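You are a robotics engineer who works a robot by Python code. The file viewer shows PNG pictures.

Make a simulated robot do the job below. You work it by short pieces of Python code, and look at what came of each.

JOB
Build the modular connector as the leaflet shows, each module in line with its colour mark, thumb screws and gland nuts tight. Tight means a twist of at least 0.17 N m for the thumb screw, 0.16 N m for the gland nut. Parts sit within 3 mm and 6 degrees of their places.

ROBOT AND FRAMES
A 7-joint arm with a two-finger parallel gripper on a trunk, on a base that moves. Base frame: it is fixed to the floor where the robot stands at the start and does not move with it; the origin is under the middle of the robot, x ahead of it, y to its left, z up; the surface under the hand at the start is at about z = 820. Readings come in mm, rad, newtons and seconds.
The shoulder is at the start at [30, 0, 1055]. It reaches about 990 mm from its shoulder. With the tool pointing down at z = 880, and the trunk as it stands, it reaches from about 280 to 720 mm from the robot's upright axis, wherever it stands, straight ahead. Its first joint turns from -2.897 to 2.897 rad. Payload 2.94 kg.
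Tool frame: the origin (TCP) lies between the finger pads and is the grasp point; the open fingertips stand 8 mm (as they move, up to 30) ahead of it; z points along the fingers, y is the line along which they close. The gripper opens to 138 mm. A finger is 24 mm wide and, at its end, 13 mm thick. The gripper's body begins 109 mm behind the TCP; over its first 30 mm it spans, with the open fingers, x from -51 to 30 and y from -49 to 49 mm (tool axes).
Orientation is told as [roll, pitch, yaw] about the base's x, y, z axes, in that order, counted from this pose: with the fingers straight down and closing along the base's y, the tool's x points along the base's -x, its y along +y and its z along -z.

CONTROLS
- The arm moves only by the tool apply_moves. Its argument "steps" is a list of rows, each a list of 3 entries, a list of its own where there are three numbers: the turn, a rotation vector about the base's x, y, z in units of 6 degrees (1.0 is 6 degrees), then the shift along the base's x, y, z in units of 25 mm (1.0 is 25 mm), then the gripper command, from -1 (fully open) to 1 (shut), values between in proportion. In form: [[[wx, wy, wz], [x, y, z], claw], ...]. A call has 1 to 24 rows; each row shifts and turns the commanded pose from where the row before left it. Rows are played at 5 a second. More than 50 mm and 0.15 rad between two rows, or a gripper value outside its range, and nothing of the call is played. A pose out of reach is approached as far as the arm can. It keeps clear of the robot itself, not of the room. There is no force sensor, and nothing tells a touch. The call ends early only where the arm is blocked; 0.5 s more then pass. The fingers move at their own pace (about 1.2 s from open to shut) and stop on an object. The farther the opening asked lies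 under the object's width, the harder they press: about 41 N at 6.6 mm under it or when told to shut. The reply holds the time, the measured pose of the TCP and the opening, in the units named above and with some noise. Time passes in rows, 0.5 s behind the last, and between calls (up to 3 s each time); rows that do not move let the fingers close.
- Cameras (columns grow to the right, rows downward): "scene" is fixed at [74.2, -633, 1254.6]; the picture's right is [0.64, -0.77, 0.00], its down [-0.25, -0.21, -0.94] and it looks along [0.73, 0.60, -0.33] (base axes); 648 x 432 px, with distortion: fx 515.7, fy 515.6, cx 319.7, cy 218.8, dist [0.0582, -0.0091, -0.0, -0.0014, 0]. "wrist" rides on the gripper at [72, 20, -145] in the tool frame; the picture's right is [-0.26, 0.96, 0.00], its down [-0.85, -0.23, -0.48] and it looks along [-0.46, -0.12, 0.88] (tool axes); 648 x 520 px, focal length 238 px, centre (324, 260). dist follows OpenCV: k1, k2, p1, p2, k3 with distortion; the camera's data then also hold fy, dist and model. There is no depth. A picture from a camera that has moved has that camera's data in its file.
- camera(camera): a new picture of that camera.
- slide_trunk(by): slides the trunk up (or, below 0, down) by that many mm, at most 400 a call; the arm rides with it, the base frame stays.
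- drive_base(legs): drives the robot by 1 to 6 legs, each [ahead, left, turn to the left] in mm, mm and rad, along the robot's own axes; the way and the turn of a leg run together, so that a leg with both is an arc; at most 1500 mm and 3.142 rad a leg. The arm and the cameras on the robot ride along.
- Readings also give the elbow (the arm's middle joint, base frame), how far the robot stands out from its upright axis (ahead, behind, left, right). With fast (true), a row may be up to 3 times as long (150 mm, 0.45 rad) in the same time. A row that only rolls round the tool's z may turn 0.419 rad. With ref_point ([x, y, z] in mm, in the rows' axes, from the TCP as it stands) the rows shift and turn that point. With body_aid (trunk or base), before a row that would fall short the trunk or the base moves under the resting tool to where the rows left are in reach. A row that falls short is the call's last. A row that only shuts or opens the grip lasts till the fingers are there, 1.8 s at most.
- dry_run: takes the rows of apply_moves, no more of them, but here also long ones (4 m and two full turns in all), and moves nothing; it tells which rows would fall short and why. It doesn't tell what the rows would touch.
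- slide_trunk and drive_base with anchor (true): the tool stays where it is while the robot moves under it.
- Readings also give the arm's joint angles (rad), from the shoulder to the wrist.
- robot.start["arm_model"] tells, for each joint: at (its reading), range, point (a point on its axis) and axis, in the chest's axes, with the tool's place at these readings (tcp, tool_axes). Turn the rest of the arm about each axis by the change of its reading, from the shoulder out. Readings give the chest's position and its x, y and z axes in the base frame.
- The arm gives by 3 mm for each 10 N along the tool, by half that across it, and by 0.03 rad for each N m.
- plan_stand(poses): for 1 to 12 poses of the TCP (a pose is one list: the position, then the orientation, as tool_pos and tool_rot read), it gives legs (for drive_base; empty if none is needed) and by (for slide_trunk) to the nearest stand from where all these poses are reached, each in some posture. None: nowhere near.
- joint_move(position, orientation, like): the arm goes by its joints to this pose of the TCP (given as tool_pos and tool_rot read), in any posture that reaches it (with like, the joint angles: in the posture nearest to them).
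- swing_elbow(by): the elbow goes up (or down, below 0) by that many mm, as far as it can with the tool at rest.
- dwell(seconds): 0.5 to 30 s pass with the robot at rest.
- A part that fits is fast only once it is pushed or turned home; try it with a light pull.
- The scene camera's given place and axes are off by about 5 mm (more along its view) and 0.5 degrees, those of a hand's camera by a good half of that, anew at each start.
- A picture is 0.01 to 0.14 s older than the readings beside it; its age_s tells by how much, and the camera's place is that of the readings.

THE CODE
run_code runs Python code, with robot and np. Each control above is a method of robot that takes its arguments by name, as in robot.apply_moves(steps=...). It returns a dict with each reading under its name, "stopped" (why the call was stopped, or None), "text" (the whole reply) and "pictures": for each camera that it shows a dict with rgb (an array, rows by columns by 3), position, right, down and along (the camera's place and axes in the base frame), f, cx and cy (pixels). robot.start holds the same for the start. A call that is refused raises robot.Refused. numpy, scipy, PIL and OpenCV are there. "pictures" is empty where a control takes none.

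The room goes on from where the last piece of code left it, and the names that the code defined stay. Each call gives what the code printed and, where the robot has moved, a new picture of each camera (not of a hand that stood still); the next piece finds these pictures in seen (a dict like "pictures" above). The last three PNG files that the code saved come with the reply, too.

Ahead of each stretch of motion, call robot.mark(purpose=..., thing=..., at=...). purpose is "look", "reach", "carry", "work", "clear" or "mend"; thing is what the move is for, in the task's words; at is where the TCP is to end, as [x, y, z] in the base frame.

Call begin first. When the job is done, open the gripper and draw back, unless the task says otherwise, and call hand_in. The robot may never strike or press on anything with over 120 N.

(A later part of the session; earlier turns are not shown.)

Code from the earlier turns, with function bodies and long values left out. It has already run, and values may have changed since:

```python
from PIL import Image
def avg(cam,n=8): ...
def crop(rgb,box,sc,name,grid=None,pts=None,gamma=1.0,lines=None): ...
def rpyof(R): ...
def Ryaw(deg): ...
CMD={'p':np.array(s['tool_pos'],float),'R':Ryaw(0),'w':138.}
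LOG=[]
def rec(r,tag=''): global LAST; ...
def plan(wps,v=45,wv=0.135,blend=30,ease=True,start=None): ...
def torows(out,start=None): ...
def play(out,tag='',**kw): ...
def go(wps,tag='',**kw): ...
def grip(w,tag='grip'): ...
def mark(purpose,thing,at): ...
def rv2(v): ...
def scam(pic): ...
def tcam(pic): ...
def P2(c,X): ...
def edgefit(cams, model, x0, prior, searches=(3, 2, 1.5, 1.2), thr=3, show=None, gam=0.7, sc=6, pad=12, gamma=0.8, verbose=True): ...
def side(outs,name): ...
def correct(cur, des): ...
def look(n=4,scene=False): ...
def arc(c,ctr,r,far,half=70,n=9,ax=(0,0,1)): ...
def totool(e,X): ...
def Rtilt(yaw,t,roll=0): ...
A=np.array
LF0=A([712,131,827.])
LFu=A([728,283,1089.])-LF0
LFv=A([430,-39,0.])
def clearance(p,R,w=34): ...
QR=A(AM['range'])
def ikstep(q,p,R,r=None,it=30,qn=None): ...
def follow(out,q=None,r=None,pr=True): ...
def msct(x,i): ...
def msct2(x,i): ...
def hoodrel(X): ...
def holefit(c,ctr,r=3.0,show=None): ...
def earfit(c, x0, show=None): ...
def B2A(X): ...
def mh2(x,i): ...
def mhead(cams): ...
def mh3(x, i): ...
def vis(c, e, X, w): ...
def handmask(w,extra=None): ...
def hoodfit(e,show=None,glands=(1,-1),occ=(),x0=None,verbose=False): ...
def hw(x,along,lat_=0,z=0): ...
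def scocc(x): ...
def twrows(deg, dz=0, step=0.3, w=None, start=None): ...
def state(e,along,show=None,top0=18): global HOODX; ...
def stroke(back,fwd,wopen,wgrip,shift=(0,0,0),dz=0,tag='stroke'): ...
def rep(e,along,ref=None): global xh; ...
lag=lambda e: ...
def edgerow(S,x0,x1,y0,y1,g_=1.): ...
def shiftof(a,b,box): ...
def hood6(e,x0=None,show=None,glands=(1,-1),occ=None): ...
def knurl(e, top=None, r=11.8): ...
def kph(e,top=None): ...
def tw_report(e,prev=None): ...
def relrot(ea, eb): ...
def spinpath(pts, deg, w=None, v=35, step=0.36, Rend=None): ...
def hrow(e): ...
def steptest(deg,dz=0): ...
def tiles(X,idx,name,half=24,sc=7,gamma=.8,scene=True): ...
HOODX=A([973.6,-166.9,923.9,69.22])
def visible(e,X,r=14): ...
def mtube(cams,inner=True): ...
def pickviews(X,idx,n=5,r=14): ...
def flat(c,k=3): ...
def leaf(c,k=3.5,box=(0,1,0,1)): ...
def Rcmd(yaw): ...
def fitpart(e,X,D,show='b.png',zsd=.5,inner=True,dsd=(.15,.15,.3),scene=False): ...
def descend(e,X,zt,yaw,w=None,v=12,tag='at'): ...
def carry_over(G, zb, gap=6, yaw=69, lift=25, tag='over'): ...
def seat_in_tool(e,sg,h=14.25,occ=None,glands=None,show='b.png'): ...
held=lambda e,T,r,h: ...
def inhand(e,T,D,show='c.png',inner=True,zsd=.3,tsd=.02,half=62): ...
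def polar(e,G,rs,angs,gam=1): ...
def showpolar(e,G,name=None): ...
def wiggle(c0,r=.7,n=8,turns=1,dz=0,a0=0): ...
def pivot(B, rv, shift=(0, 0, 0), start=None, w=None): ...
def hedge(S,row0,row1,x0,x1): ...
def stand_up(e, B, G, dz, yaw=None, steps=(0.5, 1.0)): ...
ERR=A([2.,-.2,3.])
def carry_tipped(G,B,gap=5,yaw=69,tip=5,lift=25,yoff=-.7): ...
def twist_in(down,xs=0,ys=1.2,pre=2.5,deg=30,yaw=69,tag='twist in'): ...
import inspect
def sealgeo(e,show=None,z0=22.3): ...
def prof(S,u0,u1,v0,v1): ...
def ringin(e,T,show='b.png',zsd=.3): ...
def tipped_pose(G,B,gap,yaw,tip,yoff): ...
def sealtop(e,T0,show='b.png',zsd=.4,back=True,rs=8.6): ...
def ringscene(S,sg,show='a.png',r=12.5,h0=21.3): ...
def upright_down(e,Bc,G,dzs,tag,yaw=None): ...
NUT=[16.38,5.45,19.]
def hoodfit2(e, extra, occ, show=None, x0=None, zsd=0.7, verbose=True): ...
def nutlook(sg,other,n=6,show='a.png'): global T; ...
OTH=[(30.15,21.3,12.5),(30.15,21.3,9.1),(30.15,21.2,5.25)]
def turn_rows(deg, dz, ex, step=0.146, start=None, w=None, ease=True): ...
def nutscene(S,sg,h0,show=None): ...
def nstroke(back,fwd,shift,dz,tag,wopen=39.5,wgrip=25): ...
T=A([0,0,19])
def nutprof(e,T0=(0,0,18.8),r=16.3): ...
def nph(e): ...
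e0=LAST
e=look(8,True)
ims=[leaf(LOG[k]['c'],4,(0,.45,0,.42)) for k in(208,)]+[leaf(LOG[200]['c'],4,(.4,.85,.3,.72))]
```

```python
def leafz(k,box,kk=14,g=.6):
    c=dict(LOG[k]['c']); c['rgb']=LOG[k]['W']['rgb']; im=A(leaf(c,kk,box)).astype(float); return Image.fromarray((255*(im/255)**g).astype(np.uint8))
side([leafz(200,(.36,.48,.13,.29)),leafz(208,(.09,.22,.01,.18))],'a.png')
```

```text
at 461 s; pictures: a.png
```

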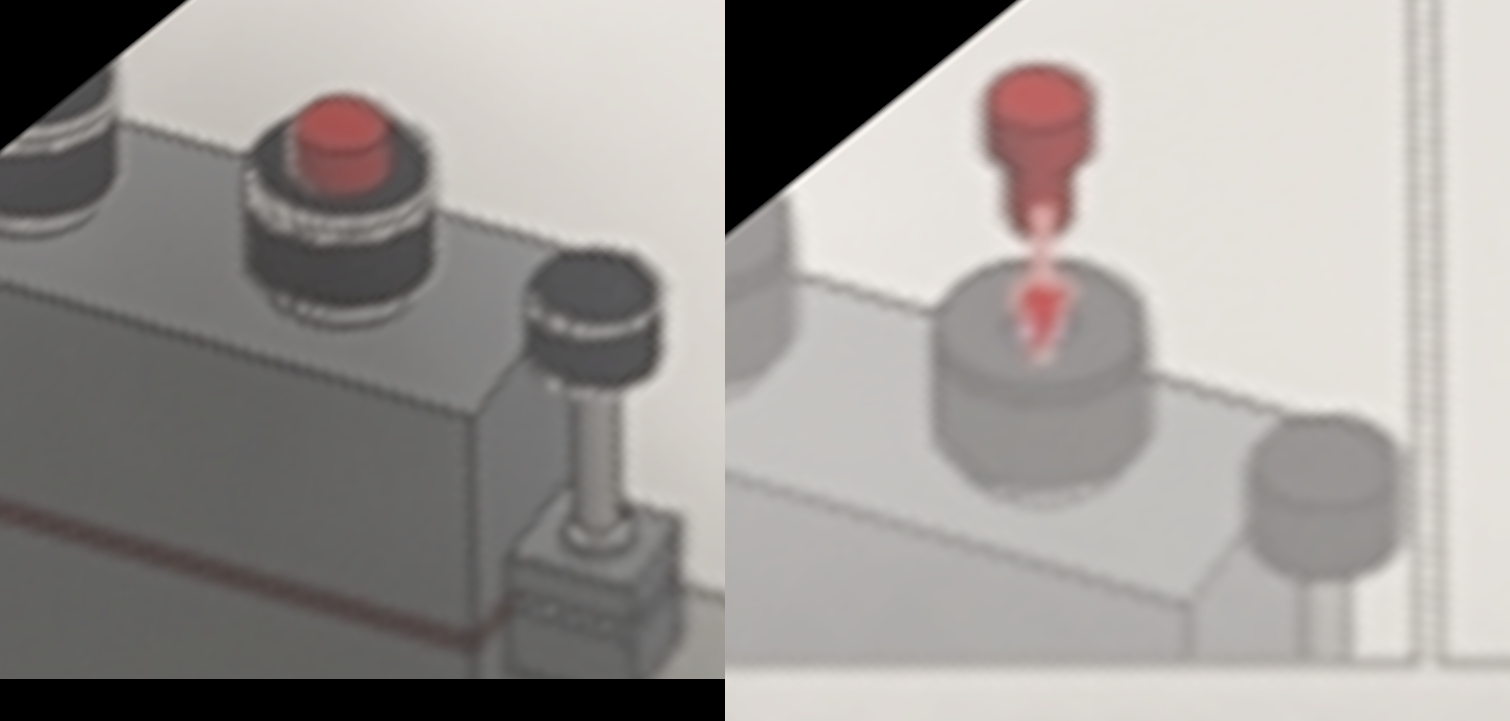

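```python
print(LAST['r']['text'][-900:])
X=A([480.7,244.5,840.5])
ks=pickviews(X,range(0,len(LOG)),6,r=17); print(ks,[np.linalg.norm(LOG[k]['c']['position']-X).round() for k in ks])
cams=[LOG[k]['c'] for k in ks]
xn=edgefit(cams,mtube(cams),np.r_[X,16.38,5.45,19],[3,3,2,.1,.1,.1],show='a.png',sc=5,pad=6)
print(QR.round(2))
q0=A([0.55,1.2,0,.6,0,.9,0.15])
for yaw,sgn in((98,1),(-70,-1)):
    for t in(22,25,28,32):
        R=Rtilt(yaw,sgn*t); p=X-R@A([-2*sgn,0,19]); q0[6]=.15 if sgn>0 else 2.8
        q,er=ikstep(q0,p,R,it=200); print(yaw,t,p.round(),q.round(2),round(er,4),clearance(p,R,42))
```

```text
clock: 461.5
tool_pos: [961.1, -195.8, 968.3]
tool_rot: [0.0, -0.004, -2.485]
width: 32.9
joint angles: [-0.175, 0.742, -0.831, 1.719, 0.646, 0.981, 2.77]
elbow: [674.0, -299.4, 1414.9]
joints allow a turn about the tool's z of: [0.524, -6.283]
trunk travel left (down, up): [-384.0, 70.0]
robot x, y, heading: [584.5, -577.3, 1.192]
stands out: [570.0, 283.0, 283.0, 284.0]
chest position: [585.8, -578.3, 1164.4]
chest axes: [[0.3718, 0.9283, 0.0], [-0.9283, 0.3718, 0.0], [0.0, 0.0, 1.0]]
[26, 24, 78, 77, 148, 112] [np.float64(185.0), np.float64(218.0), np.float64(237.0), np.float64(271.0), np.float64(710.0), np.float64(762.0)]
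fit [479.68 245.37 840.58  16.03   5.23  19.15] sd [0.03 0.07 0.08 0.03 0.05 0.12] rms px 0.43
[[-2.86  2.86]
 [-1.47  2.06]
 [-2.57  2.57]
 [ 0.03  2.57]
 [-2.86  2.86]
 [-2.01  2.01]
 [-3.    3.  ]]
98 22 [482. 236. 857.] [-0.3   1.88  2.37  0.65  0.65 -1.36 -2.91] 0.0 [ 96. 999. 180.   5.]
98 25 [482. 235. 857.] [-0.22  1.91  2.22  0.79  0.73 -1.33 -2.83] 0.0 [ 96. 999. 179.   4.]
98 28 [482. 234. 856.] [-0.13  1.89  2.03  0.91  0.84 -1.26 -2.73] 0.0 [ 96. 999. 178.   4.]
98 32 [482. 233. 856.] [-0.04  1.87  1.87  1.03  0.89 -1.17 -2.61] 0.0001 [ 96. 999. 177.   3.]
-70 22 [484. 236. 857.] [-0.28  1.87  2.37  0.62  0.75 -1.34 -0.03] 0.0 [ 82. 999. 160.   5.]
-70 25 [484. 235. 857.] [-0.17  1.87  2.14  0.76  0.92 -1.28  0.07] 0.0001 [ 90. 999. 158.   4.]
-70 28 [484. 234. 856.] [-0.08  1.85  1.95  0.88  1.04 -1.19  0.16] 0.0 [ 90. 999. 156.   4.]
-70 32 [485. 233. 856.] [ 0.01  1.81  1.76  1.    1.13 -1.06  0.27] 0.0 [ 90. 999. 154.   3.]
at 461 s; pictures: a.png
```

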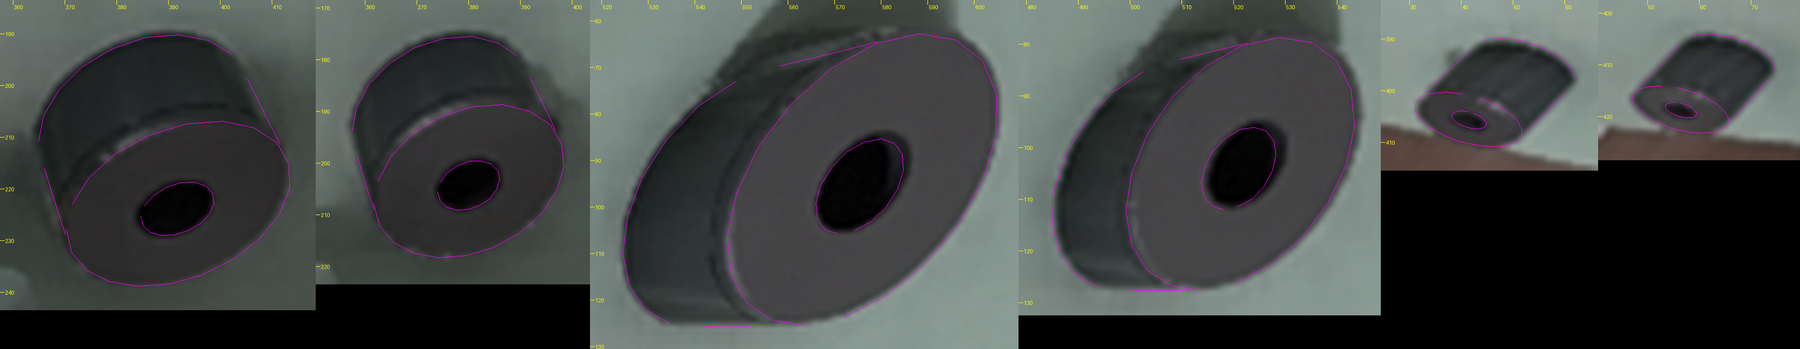

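```python
XN=A([480.3,244.8,840.3]); pp=CMD['p'].copy()
def RT(yaw,t,azi):  # hand at this yaw, leaning by t so that the fingers point outward along azimuth azi
    a=np.radians(azi); return rv2(np.radians(t)*A([np.sin(a),-np.cos(a),0]))@Ryaw(yaw)
print(np.allclose(RT(98,24,98),Rtilt(98,24)))
def pathN(yaw,t,sgn):
    R=Rtilt(yaw,sgn*t); azi=yaw if sgn>0 else yaw+180; p=XN-R@A([-2*sgn,0,19])-ERR; pre=p+[0,0,28]; y0=-142
    f=lambda s:y0+(yaw-y0)*s
    return [(pp+[0,0,24],Rcmd(f(.02)),39.5,22),([820,-110,1000],RT(f(.3),3,azi),41),([640,40,975],RT(f(.62),13,azi),43),([505,190,925],RT(f(.92),t-2,azi),44),(pre,R,44,22)],p,R
for yaw,sgn in((98,1),(-70,-1)):
    wps,p,R=pathN(yaw,24,sgn); out=plan(wps,wv=.145); print(yaw,len(out)); Q=follow(out+[(p,R,42)],pr=False); print(Q[-1].round(2),Q[:,-1].max())
    print('min clearance',A([clearance(a,b,c) for a,b,c in out]).min(0))
    rows=torows(out[1::2]+[(p,R,42)]); print(robot.dry_run(steps=rows)['text'])
```

```text
True
98 32
[-0.48  1.3   0.14  0.74 -0.2   0.69  0.09  0.  ] 7.540918237494435e-05
min clearance [ 96. 128. 126.  29.]
every row is in reach
-70 20
[-0.63  1.34 -0.41  0.71  0.66  0.77  2.63  0.  ] 6.086427318488556e-05
min clearance [ 88. 999. 114.  29.]
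every row is in reach
at 461 s; pictures: scene, wrist
```

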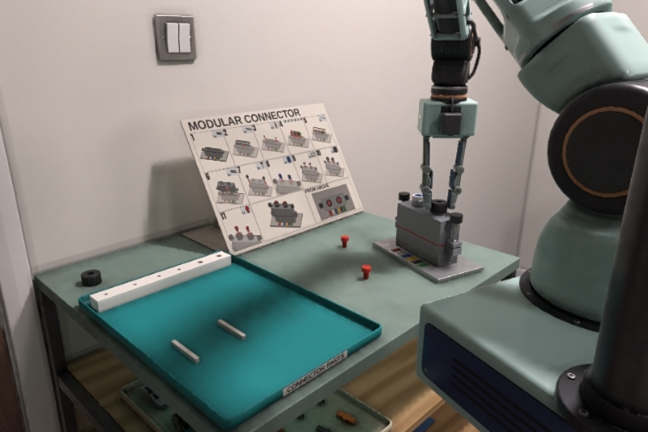

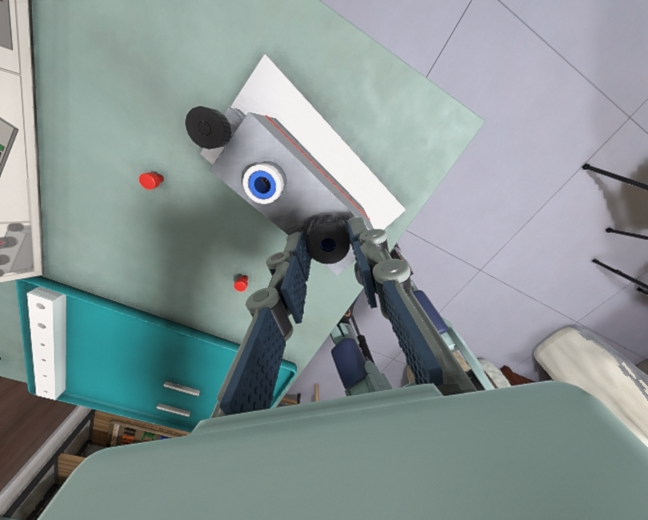

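```python
TN=22.; YN=92
wps,pN,RN=pathN(YN,TN,1); out=plan(wps,wv=.146); print(len(out)); Q=follow(out+[(pN,RN,42)],pr=False); print(Q[-1].round(2))
print('min clearance',A([clearance(a,b,c) for a,b,c in out]).min(0))
tx=robot.dry_run(steps=torows(out[1::2]+[(pN,RN,42)]))['text']; print(tx)
if tx.startswith('every row'):
    mark('clear','gland nut',[962,-195,990])
    play([(CMD['p'].copy(),CMD['R'].copy(),39.5)],'rel nut1')
    mark('reach','gland nut',out[-1][0]+ERR)
    e=play(out,'above nut2'); e=look(6,True)
    x=fitpart(e,XN,NUT,dsd=(.1,.1,.1),zsd=1); print(totool(e,x[:3]))
    side([crop(e['S'],(395,180,465,225),14,None,10,gamma=.8)],'a.png')
```

```text
32
[-0.52  1.35  0.1   0.63 -0.19  0.79  0.21  0.  ]
min clearance [ 99. 119. 124.  29.]
every row is in reach
[229] rel nut1 t=462.0 pos=[ 961.2 -195.8  968.4] rpy=[  -0.1   -0.2 -142.8] w=38.7 err=[ 1.5 -0.8  4.8] rerr(mrad)=[-11.   6.  -2.] q=[-0.17  0.74 -0.83  1.72  0.65  0.98  2.78] 
[230] above nut2 t=467.5 pos=[569.7 122.4 954.4] rpy=[ 12.8 -11.8  39.4] w=43.1 err=[2.8 1.2 6.5] rerr(mrad)=[ 9. -3. -4.] q=[-0.48  0.82 -0.08  1.36  0.04  0.66  0.88] 
[231] above nut2 t=469.5 pos=[480.1 235.5 886.6] rpy=[  0.5 -22.   91.8] w=43.1 err=[ 1.5 -0.5  4.4] rerr(mrad)=[-0.  7.  0.] q=[-0.51  1.28  0.1   0.66 -0.17  0.82  0.2 ] 
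   fused [480.55 236.55 886.35] [  0.52 -22.07  91.87] f-err [1.9 0.5 4.2]
fit [479.97 246.29 839.99  16.35   5.36  19.01] sd [0.09 0.59 0.71 0.08 0.09 0.1 ] rms px 0.34
[ 8.38 -0.17 46.63]
at 470 s; pictures: scene, wrist, b.png, a.png
```

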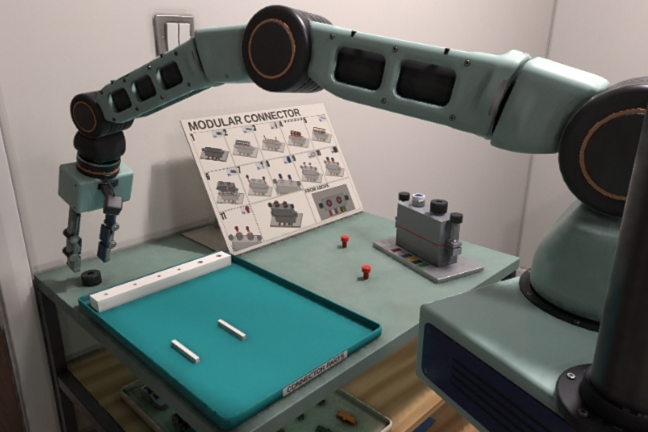

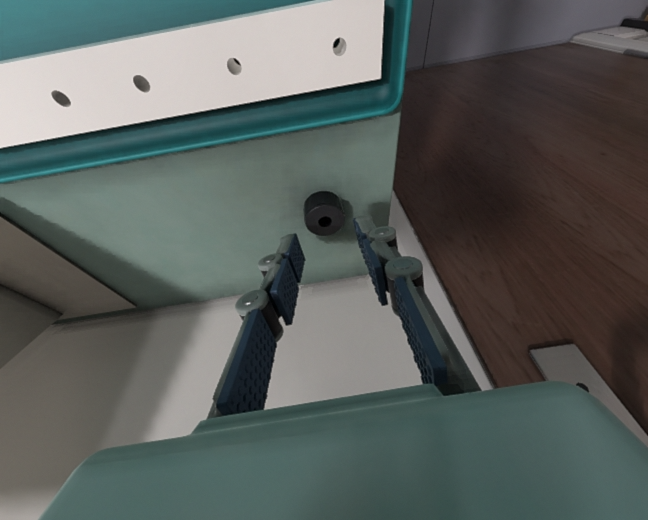

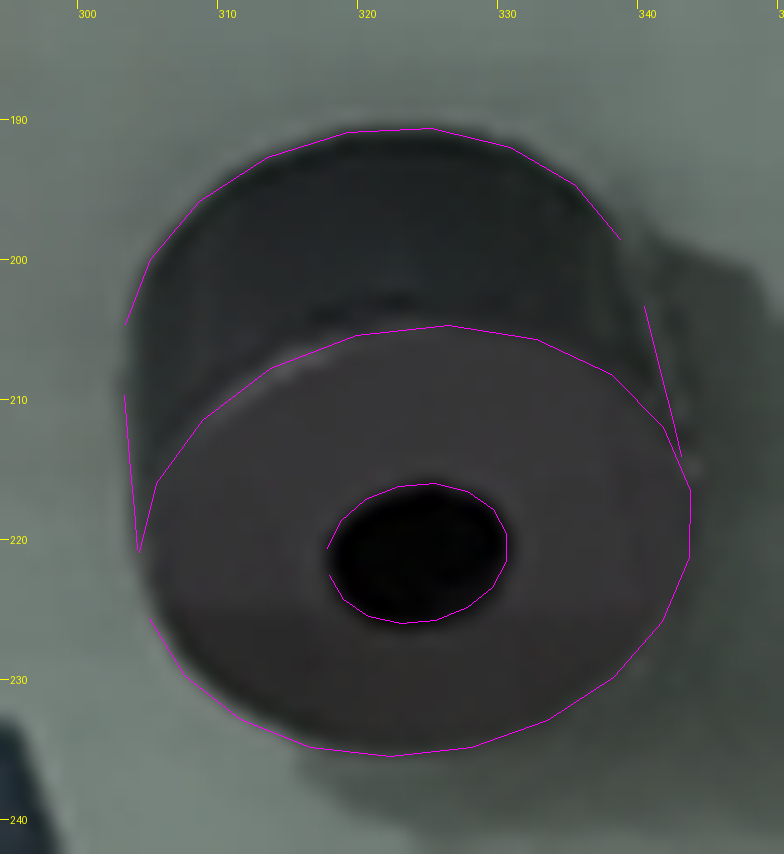

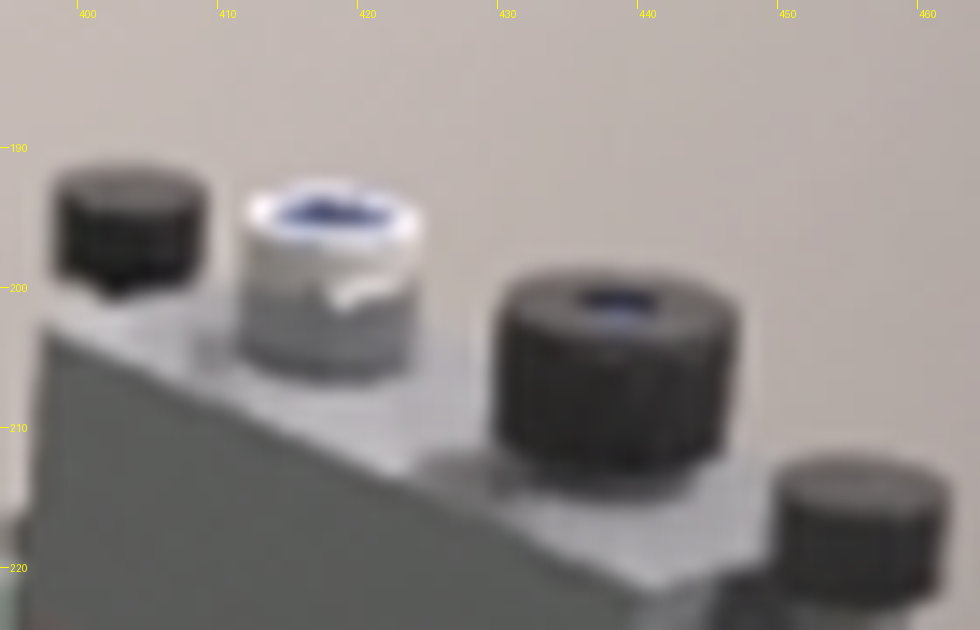

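```python
X=x[:3].copy(); Rd=Rtilt(YN,TN); pd=X-Rd@A([-2,0,18.7]); pc,Rc=correct((e['fp'],e['fR']),(pd,Rd))
mark('reach','gland nut',pd)
e=go([(pc+[0,0,10],Rc,41,13),(pc,None,40,9)],'at nut2'); e=look(6,True)
x=fitpart(e,X,NUT,dsd=(.1,.1,.1),zsd=.6); print(totool(e,x[:3]))
u=P2(e['S'],A([X]))[0]; side([crop(e['S'],(u[0]-30,u[1]-30,u[0]+30,u[1]+22),12,None,10,gamma=.6)],'a.png')
```

```text
[232] at nut2 t=470.9 pos=[480.4 237.3 855.7] rpy=[ -0.2 -22.6  92.1] w=40.6 err=[2.1 0.4 3.3] rerr(mrad)=[11.  6.  1.] q=[-0.52  1.34  0.09  0.64 -0.18  0.78  0.21] 
   fused [480.6  238.   855.27] [ -0.17 -22.59  92.1 ] f-err [2.3 1.1 2.9]
fit [479.41 245.48 839.9   16.38   5.41  19.  ] sd [0.09 0.49 0.46 0.08 0.08 0.1 ] rms px 0.44
[-1.04  0.97 17.08]
at 471 s; pictures: scene, wrist, b.png, a.png
```

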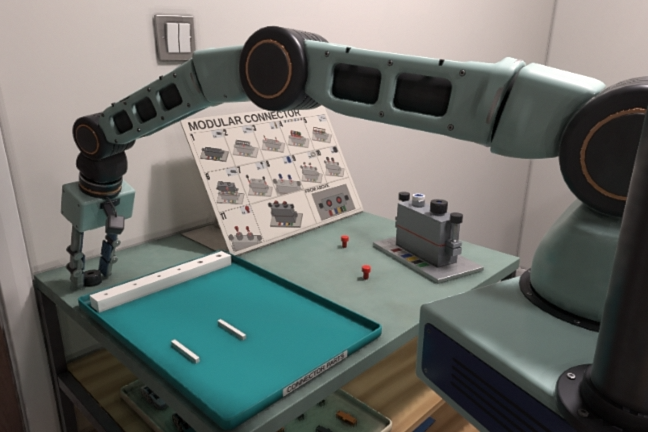

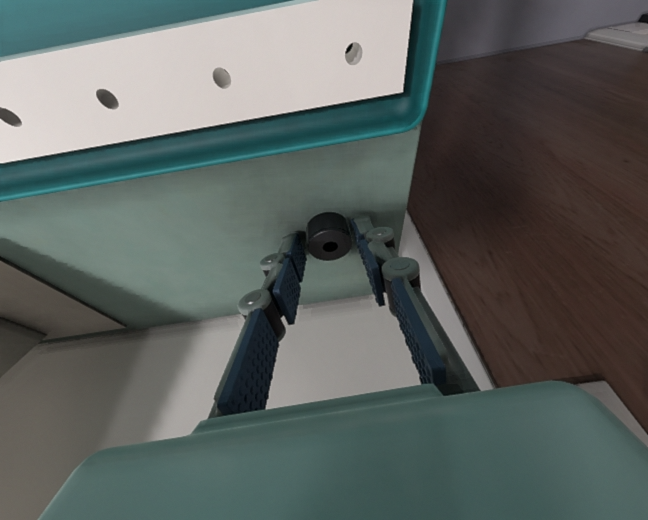

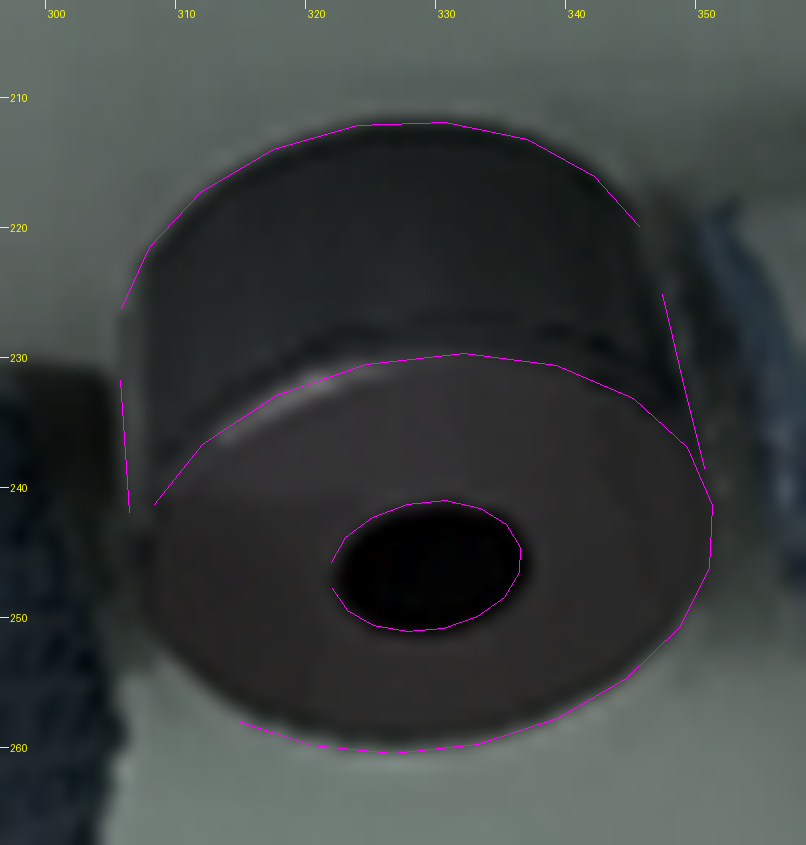

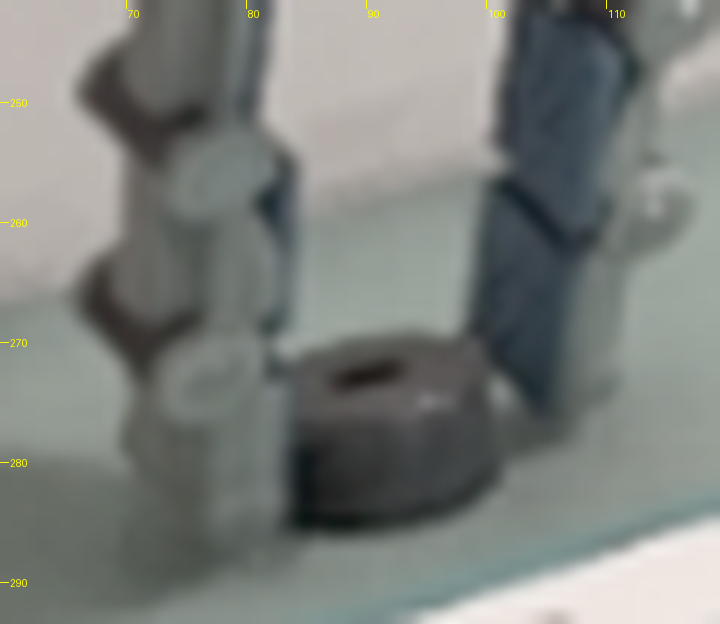

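```python
T2=totool(e,x[:3]); u2=e['fR'].T@A([0,0,-1.])
e=grip(25,'grip nut2'); e=look(8)
def nutin(e,T,tilt,show='c.png',zsd=.3,tsd=.03):
    ct=tcam(e['W'])
    def m(x,i):
        t=A(x[:3]); u=A([np.sin(x[3]),0,np.cos(x[3])]); b=t+u*19
        return [arc(ct,t,16.38,True,45,11,ax=u),arc(ct,b,16.38,False,50,13,ax=u),arc(ct,t,5.42,True,85,11,ax=u),arc(ct,t,5.42,False,85,11,ax=u)]
    x=edgefit([ct],m,np.r_[T,tilt],[1.5,1,zsd,tsd],show=show,sc=8,searches=(2,1.5,1.2),pad=8)
    u=A([np.sin(x[3]),0,np.cos(x[3])]); print('   top',x[:3].round(2),'bottom',(x[:3]+u*19).round(2),'tilt',np.degrees(x[3]).round(2)); return x[:3],x[3]
print(np.degrees(np.arctan2(u2[0],u2[2])))
_=nutin(LOG[232],T2,np.arctan2(u2[0],u2[2]),None)
T2,t2=nutin(e,T2*[1,0,1],np.arctan2(u2[0],u2[2]))
```

```text
[233] grip nut2 t=472.0 pos=[480.6 237.4 855.5] rpy=[ -0.2 -22.5  92.1] w=33.6 err=[2.3 0.5 3.1] rerr(mrad)=[10.  6.  1.] q=[-0.52  1.34  0.09  0.64 -0.18  0.78  0.21] 
   fused [480.8  238.04 855.06] [ -0.17 -22.56  92.1 ] f-err [2.5 1.1 2.7]
22.58919276291343
fit [-1.24  1.35 16.95  0.43] sd [0.12 0.07 0.27 0.01] rms px 0.12
   top [-1.24  1.35 16.95] bottom [ 6.73  1.35 34.2 ] tilt 24.82
fit [-1.43  0.14 17.03  0.43] sd [0.11 0.08 0.25 0.01] rms px 0.21
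   top [-1.43  0.14 17.03] bottom [ 6.47  0.14 34.31] tilt 24.57
at 472 s; pictures: scene, wrist, c.png
```

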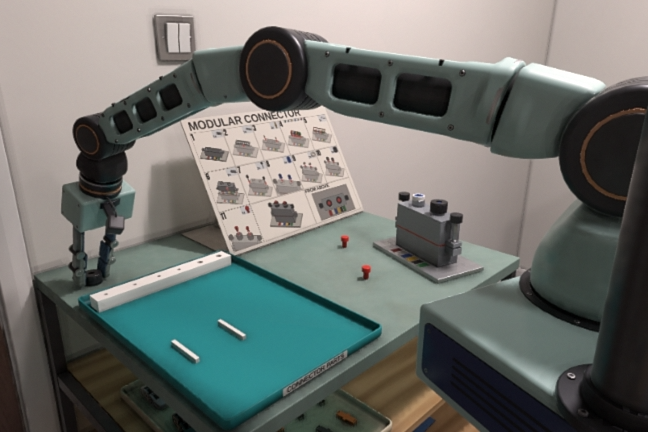

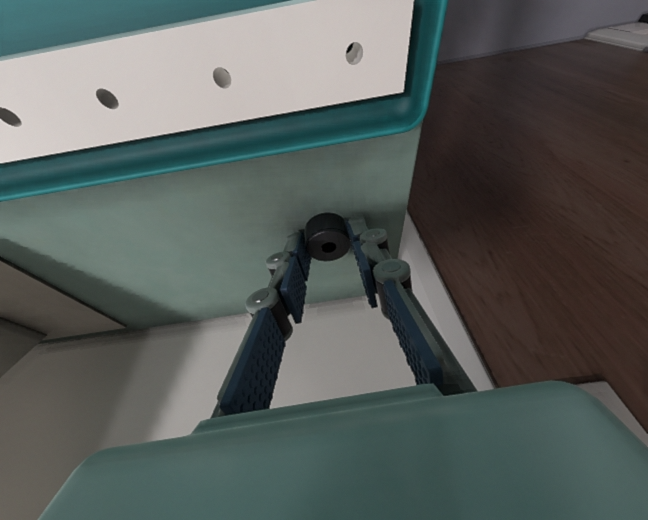

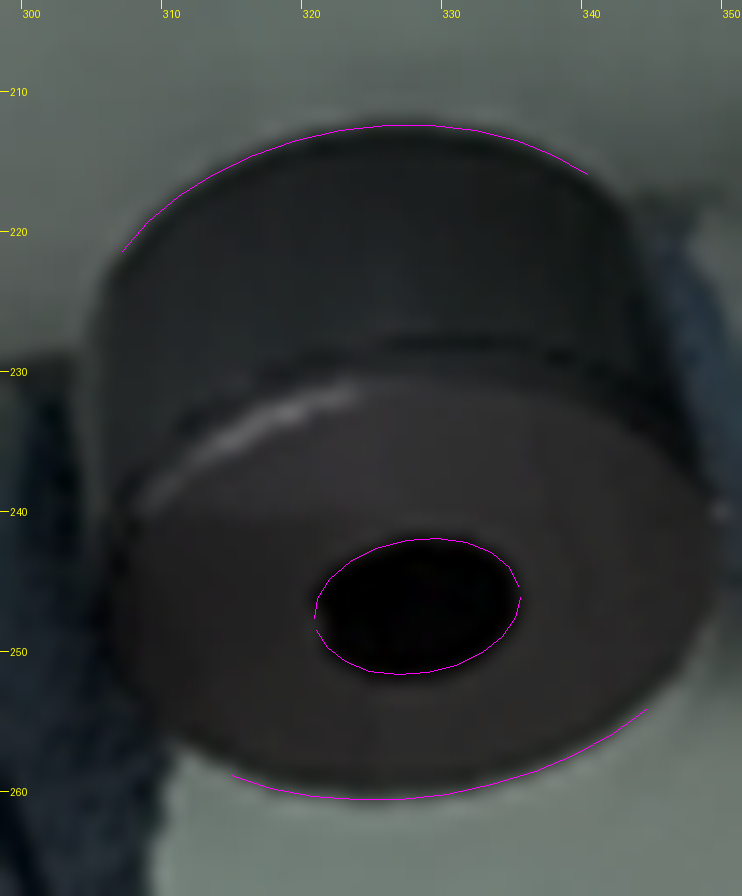

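```python
tn=np.radians(22.35); un=A([np.sin(tn),0,np.cos(tn)]); Tn=A([-1.3,.1,17.05]); Bn=Tn+19*un
def RNut(yaw,tip=0,cmd=True): return (Rcmd(yaw) if cmd else Ryaw(yaw))@rv2([np.radians(tip),0,0])@rv2([0,-tn,0])
S2=A([984.3,-138.5,945.2]); Y2=45
pd=S2+[0,0,5.5]+Ryaw(Y2)@A([0,.6,0])-RNut(Y2,3,False)@Bn-ERR; Rt=RNut(Y2,3); pp=CMD['p'].copy()
wps=[(pp+[0,-2,32],None,None,22),([520,180,935],RNut(88),None),([660,25,990],RNut(72),None),([905,-125,1005],Rt,None),(pd+[-5,0,8],None,None,30),(pd,None,None,10)]
out=plan(wps); print(len(out),pd); Q=follow(out,pr=False); print(Q[-1].round(2)); print('min clearance',A([clearance(a,b,34) for a,b,c in out]).min(0))
mark('carry','gland nut',pd+ERR)
e=play(out,'nut over G2'); e=look(8,True)
Tm,tm=nutin(e,T2,t2)
OTH2=[(-30.15,25.4,5.42)]
def nut2look(e,show='b.png'):
    Tw=e['fp']+e['fR']@Tn
    oc=scocc(HOODX)+[(Tw-[0,0,20],17.5,20),(hw(HOODX,-30.15,0,0),17.3,26),(hw(HOODX,30.15,0,0),13.5,22)]
    xh=hoodfit2(e,OTH2,oc,show); G=hw(xh,30.15,0,0); Bw=e['fp']+e['fR']@Bn
    print('   nut bottom from gland foot (level hand axes x,y; up)',((Bw-G)@Ryaw(np.degrees(rpyof(e['fR'])[2])))[:2].round(2),(Bw-G)[2].round(2)); return G,Bw
G,Bw=nut2look(e)
side([crop(e['S'],(392,165,445,212),14,None,10,gamma=.6),crop(e['W'],(296,180,358,270),8,None,10,gamma=.6)],'a.png')
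```

```text
20 [ 975.24 -142.11  981.93]
[ 0.21  0.47 -0.15  1.94 -0.04  0.35  0.1   0.  ]
min clearance [100. 118. 114.   6.]
[234] nut over G2 t=476.3 pos=[ 980.8 -142.7  986.2] rpy=[ -2.9 -22.9  46.5] w=33.6 err=[ 5.6 -0.6  4.3] rerr(mrad)=[15.  0.  4.] q=[ 0.23  0.47 -0.14  1.93 -0.01  0.35  0.06] 
   fused [ 980.46 -142.51  985.39] [ -2.88 -22.88  46.55] f-err [ 5.2 -0.4  3.5]
fit [-1.39  0.22 16.95  0.43] sd [0.13 0.09 0.28 0.01] rms px 0.3
   top [-1.39  0.22 16.95] bottom [ 6.58  0.22 34.2 ] tilt 24.79
fit [ 974.01 -167.43  924.27   69.18] sd [0.09 0.05 0.19 0.07] rms px 0.25
   nut bottom from gland foot (level hand axes x,y; up) [-2.68 -0.78] 26.95
at 476 s; pictures: scene, wrist, c.png, b.png, a.png
```

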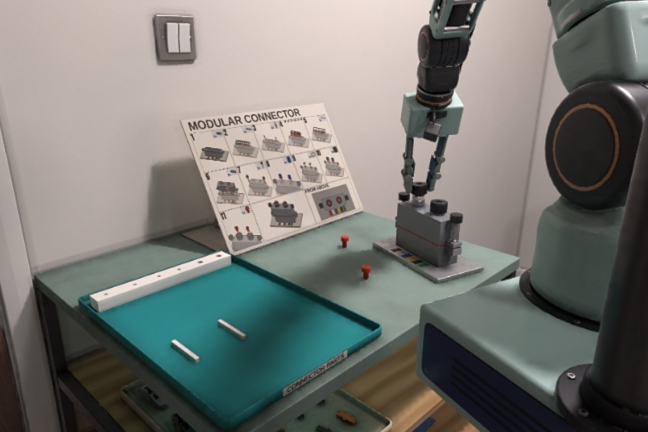

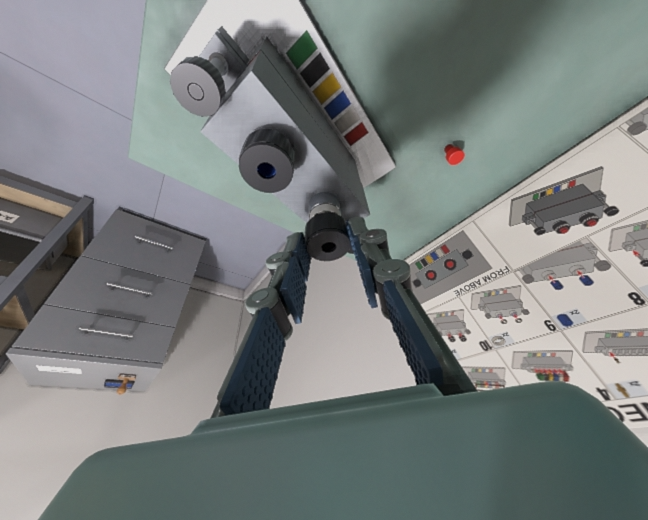

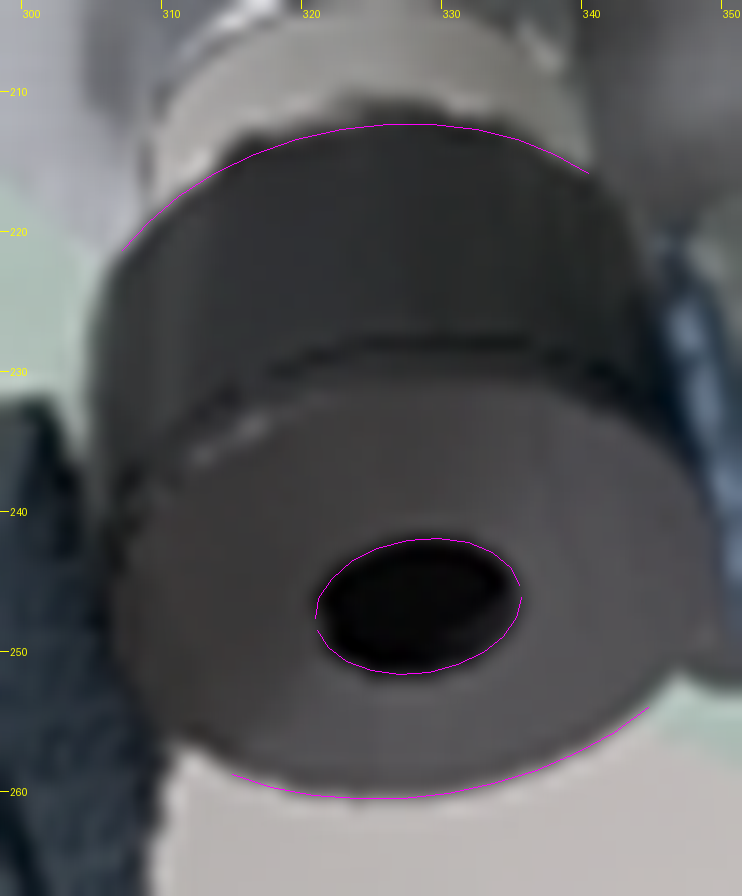

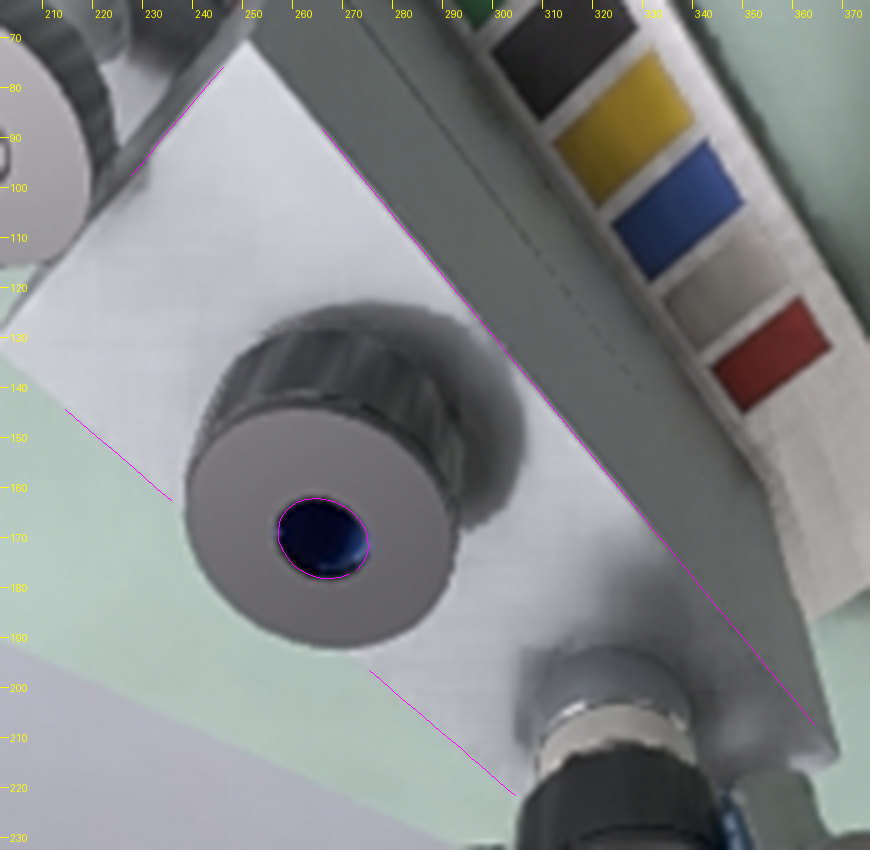

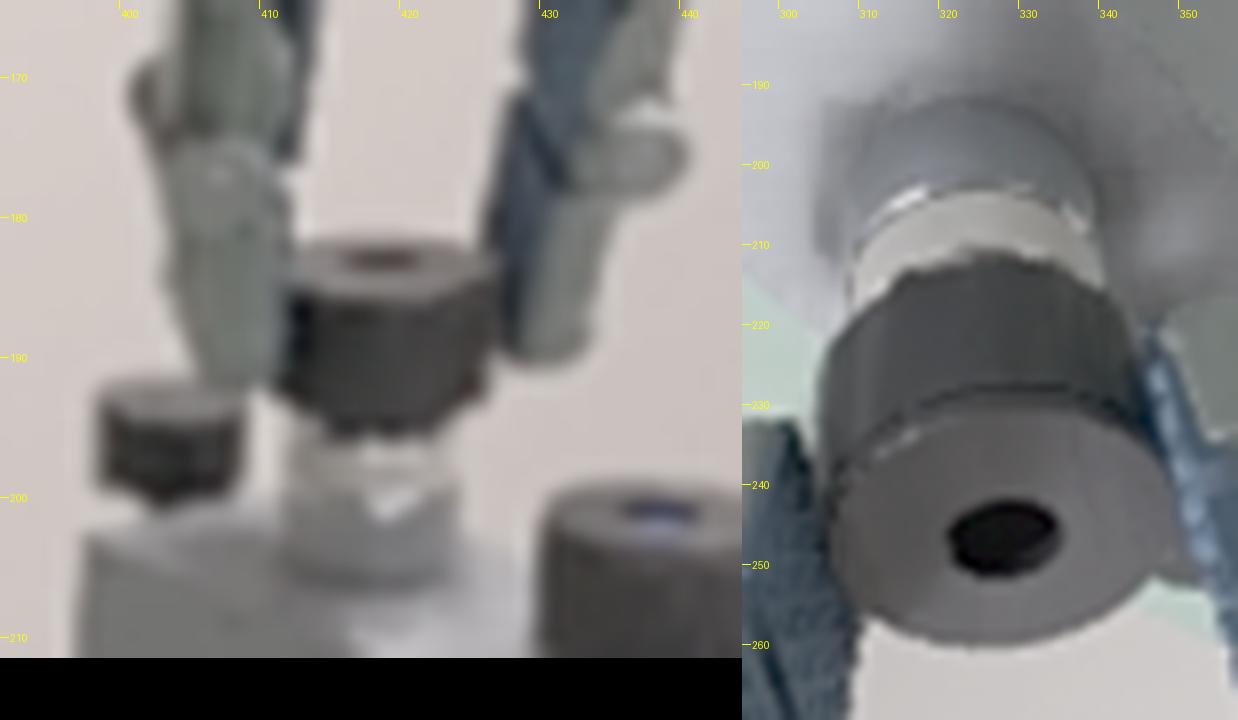

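```python
Lv=Ryaw(45); pp=CMD['p'].copy(); d=Lv@A([2.4,1.2,3.8])
mark('carry','gland nut',e['fp']+d)
e=play([(pp+d*[.7,.7,.4],CMD['R'].copy(),25),(pp+d,CMD['R'].copy(),25)],'nut2 near'); e=look(8,True)
G,Bw=nut2look(e)
side([crop(e['S'],(392,165,445,212),14,None,10,gamma=.6),crop(e['W'],(296,180,358,270),8,None,10,gamma=.6)],'a.png')
```

```text
[235] nut2 near t=477.1 pos=[ 975.  -142.8  981. ] rpy=[ -2.9 -22.9  46.5] w=33.6 err=[2.3 0.2 2.9] rerr(mrad)=[15.  0.  4.] q=[ 0.22  0.47 -0.14  1.95 -0.01  0.33  0.07] 
   fused [ 975.35 -142.44  981.1 ] [ -2.87 -22.93  46.51] f-err [2.7 0.5 3. ]
fit [ 972.78 -166.74  924.57   69.2 ] sd [0.09 0.05 0.19 0.06] rms px 0.22
   nut bottom from gland foot (level hand axes x,y; up) [0.4 1.6] 22.37
at 477 s; pictures: scene, wrist, b.png, a.png
```

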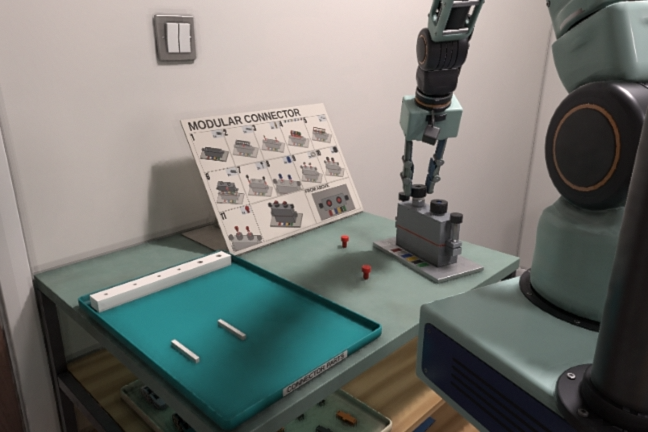

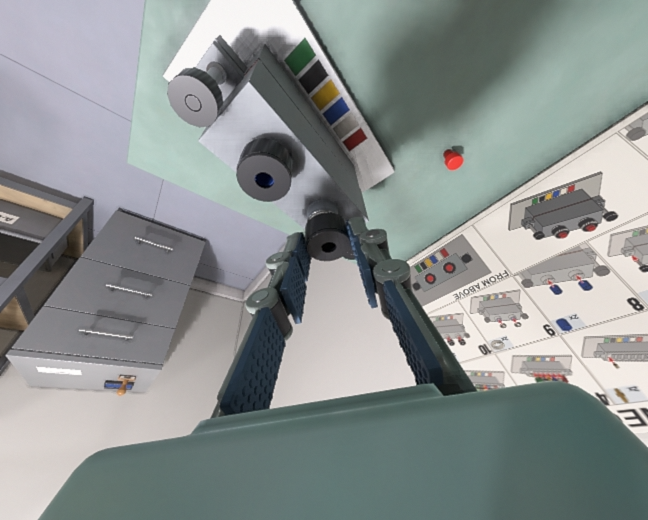

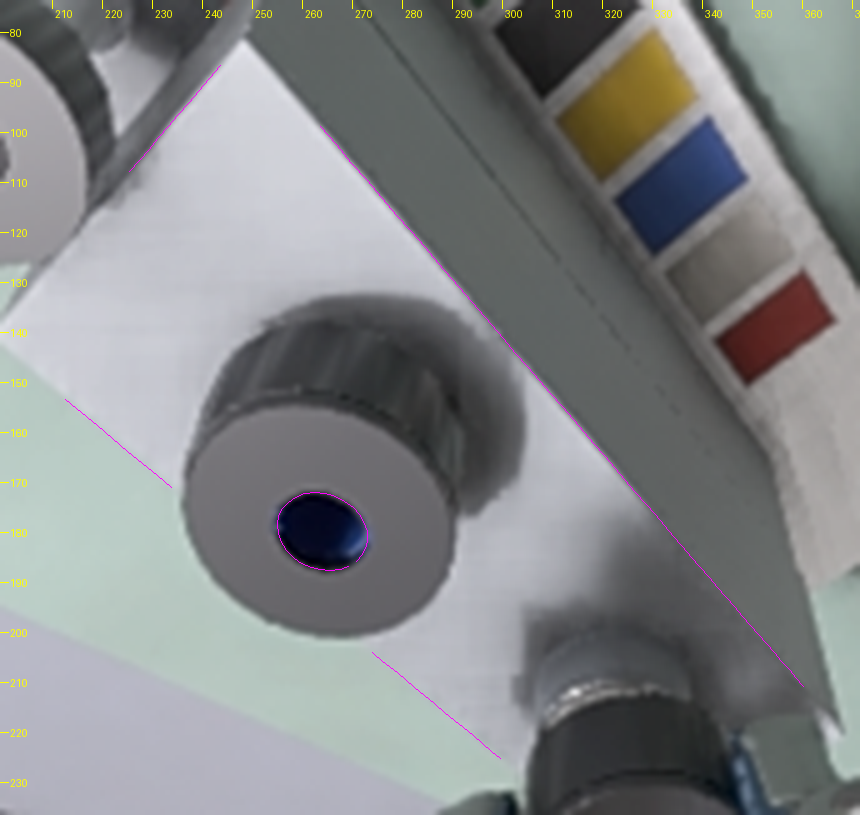

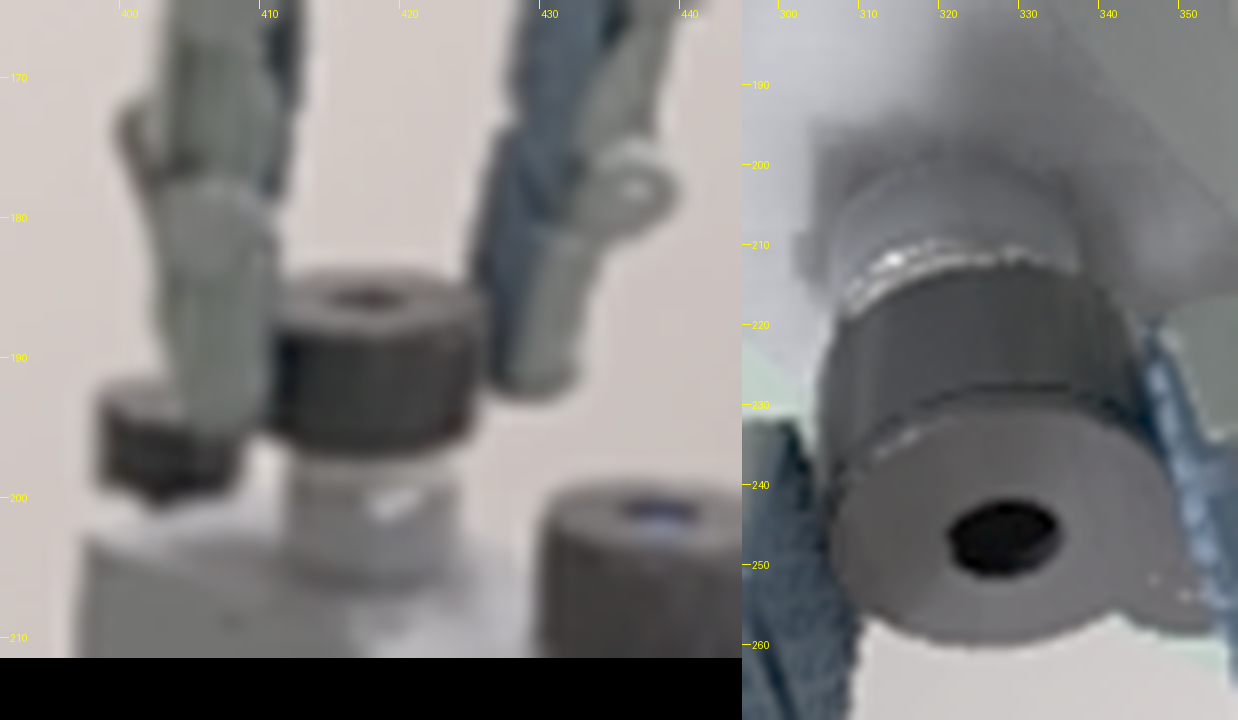

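```python
pp=CMD['p'].copy(); R_=CMD['R'].copy()
mark('carry','gland nut',e['fp']+Lv@A([-.5,-1.5,5.5]))
e=play([(pp+Lv@A(d),R_,25) for d in([-.5,-.7,1.3],[-.5,-1.1,3],[-.5,-1.4,4.4],[-.5,-1.5,5.6])],'nut2 on'); e=look(8,True)
Tm,tm=nutin(e,T2,t2,None); G,Bw=nut2look(e,None)
side([crop(e['S'],(392,165,445,212),14,None,10,gamma=.6),crop(e['W'],(296,180,358,270),8,None,10,gamma=.6)],'a.png')
```

```text
[236] nut2 on t=478.1 pos=[ 976.7 -143.5  981.4] rpy=[ -3.  -23.5  46.6] w=33.6 err=[2.6 0.2 8.9] rerr(mrad)=[21. -8.  4.] q=[ 0.22  0.47 -0.14  1.95 -0.02  0.32  0.07] 
   fused [ 977.1  -143.17  980.36] [ -3.   -23.46  46.61] f-err [3.  0.5 7.8]
fit [-1.36  0.23 16.86  0.43] sd [0.14 0.09 0.3  0.01] rms px 0.29
   top [-1.36  0.23 16.86] bottom [ 6.63  0.23 34.09] tilt 24.87
fit [ 972.79 -166.53  924.59   69.23] sd [0.08 0.04 0.19 0.06] rms px 0.22
   nut bottom from gland foot (level hand axes x,y; up) [-0.44 -0.4 ] 21.68
at 478 s; pictures: scene, wrist, a.png
```

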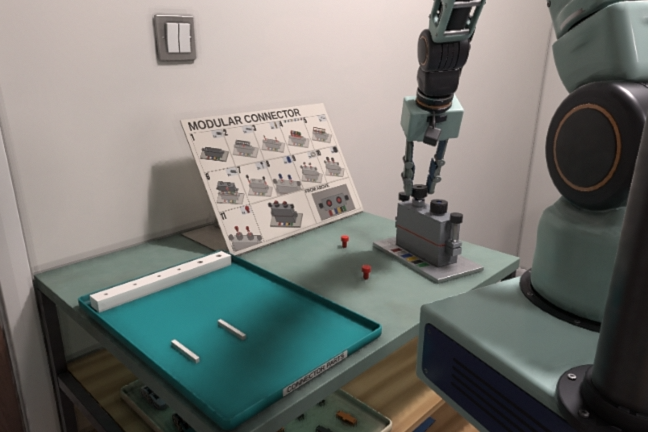

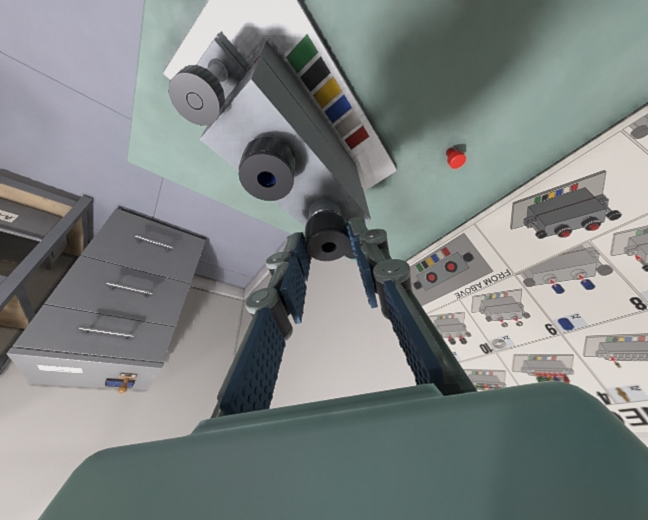

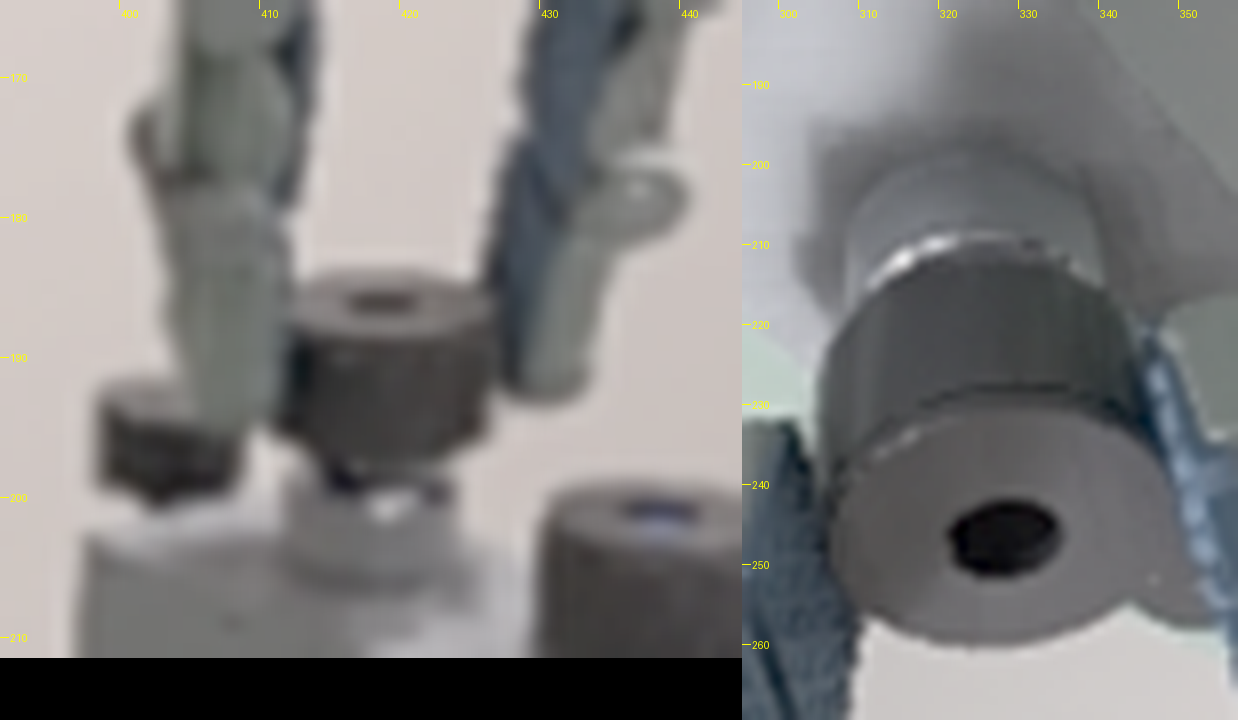

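```python
S_=scam(avg('scene',16)); W_=avg('wrist',12)
side([crop(LOG[235]['S'],(406,188,431,210),24,None,5,gamma=.6),crop(S_,(406,188,431,210),24,None,5,gamma=.6),crop(LOG[218]['S'],(426,198,451,220),24,None,5,gamma=.6)],'a.png')
side([crop(LOG[235]['W'],(300,192,350,228),17,None,5,gamma=.6),crop(W_,(300,192,350,228),17,None,5,gamma=.6)],'b.png')
print(S_['rgb'][196:202,412:425].astype(int)[...,0]); print(S_['rgb'][196:202,412:425].astype(int)[...,2])
```

```text
[[ 70  37  20  21  23  24  24  25  27  29  28  25  35]
 [151  91  37  20  22  28  26  27  29  32  33  43  86]
 [147 106  58  18  14  35  31  33  37  47  60  82 131]
 [111  88  60  21   7  14  24  36  44  48  48  60 108]
 [ 94  68  58  40  32  34  68  99 103  88  47  46  96]
 [ 89  64  62  61  59  60  91 136 112  84  69  74 111]]
[[ 63  32  18  20  21  22  23  23  25  27  26  22  30]
 [141  84  34  19  22  26  25  25  27  31  31  40  79]
 [136  99  56  19  16  35  31  32  37  46  59  79 122]
 [102  82  59  23  10  15  25  35  44  49  49  58  99]
 [ 87  64  57  41  35  37  69 100 104  89  49  44  89]
 [ 85  60  59  60  59  61  92 137 112  85  69  72 104]]
at 478 s; pictures: a.png, b.png
```

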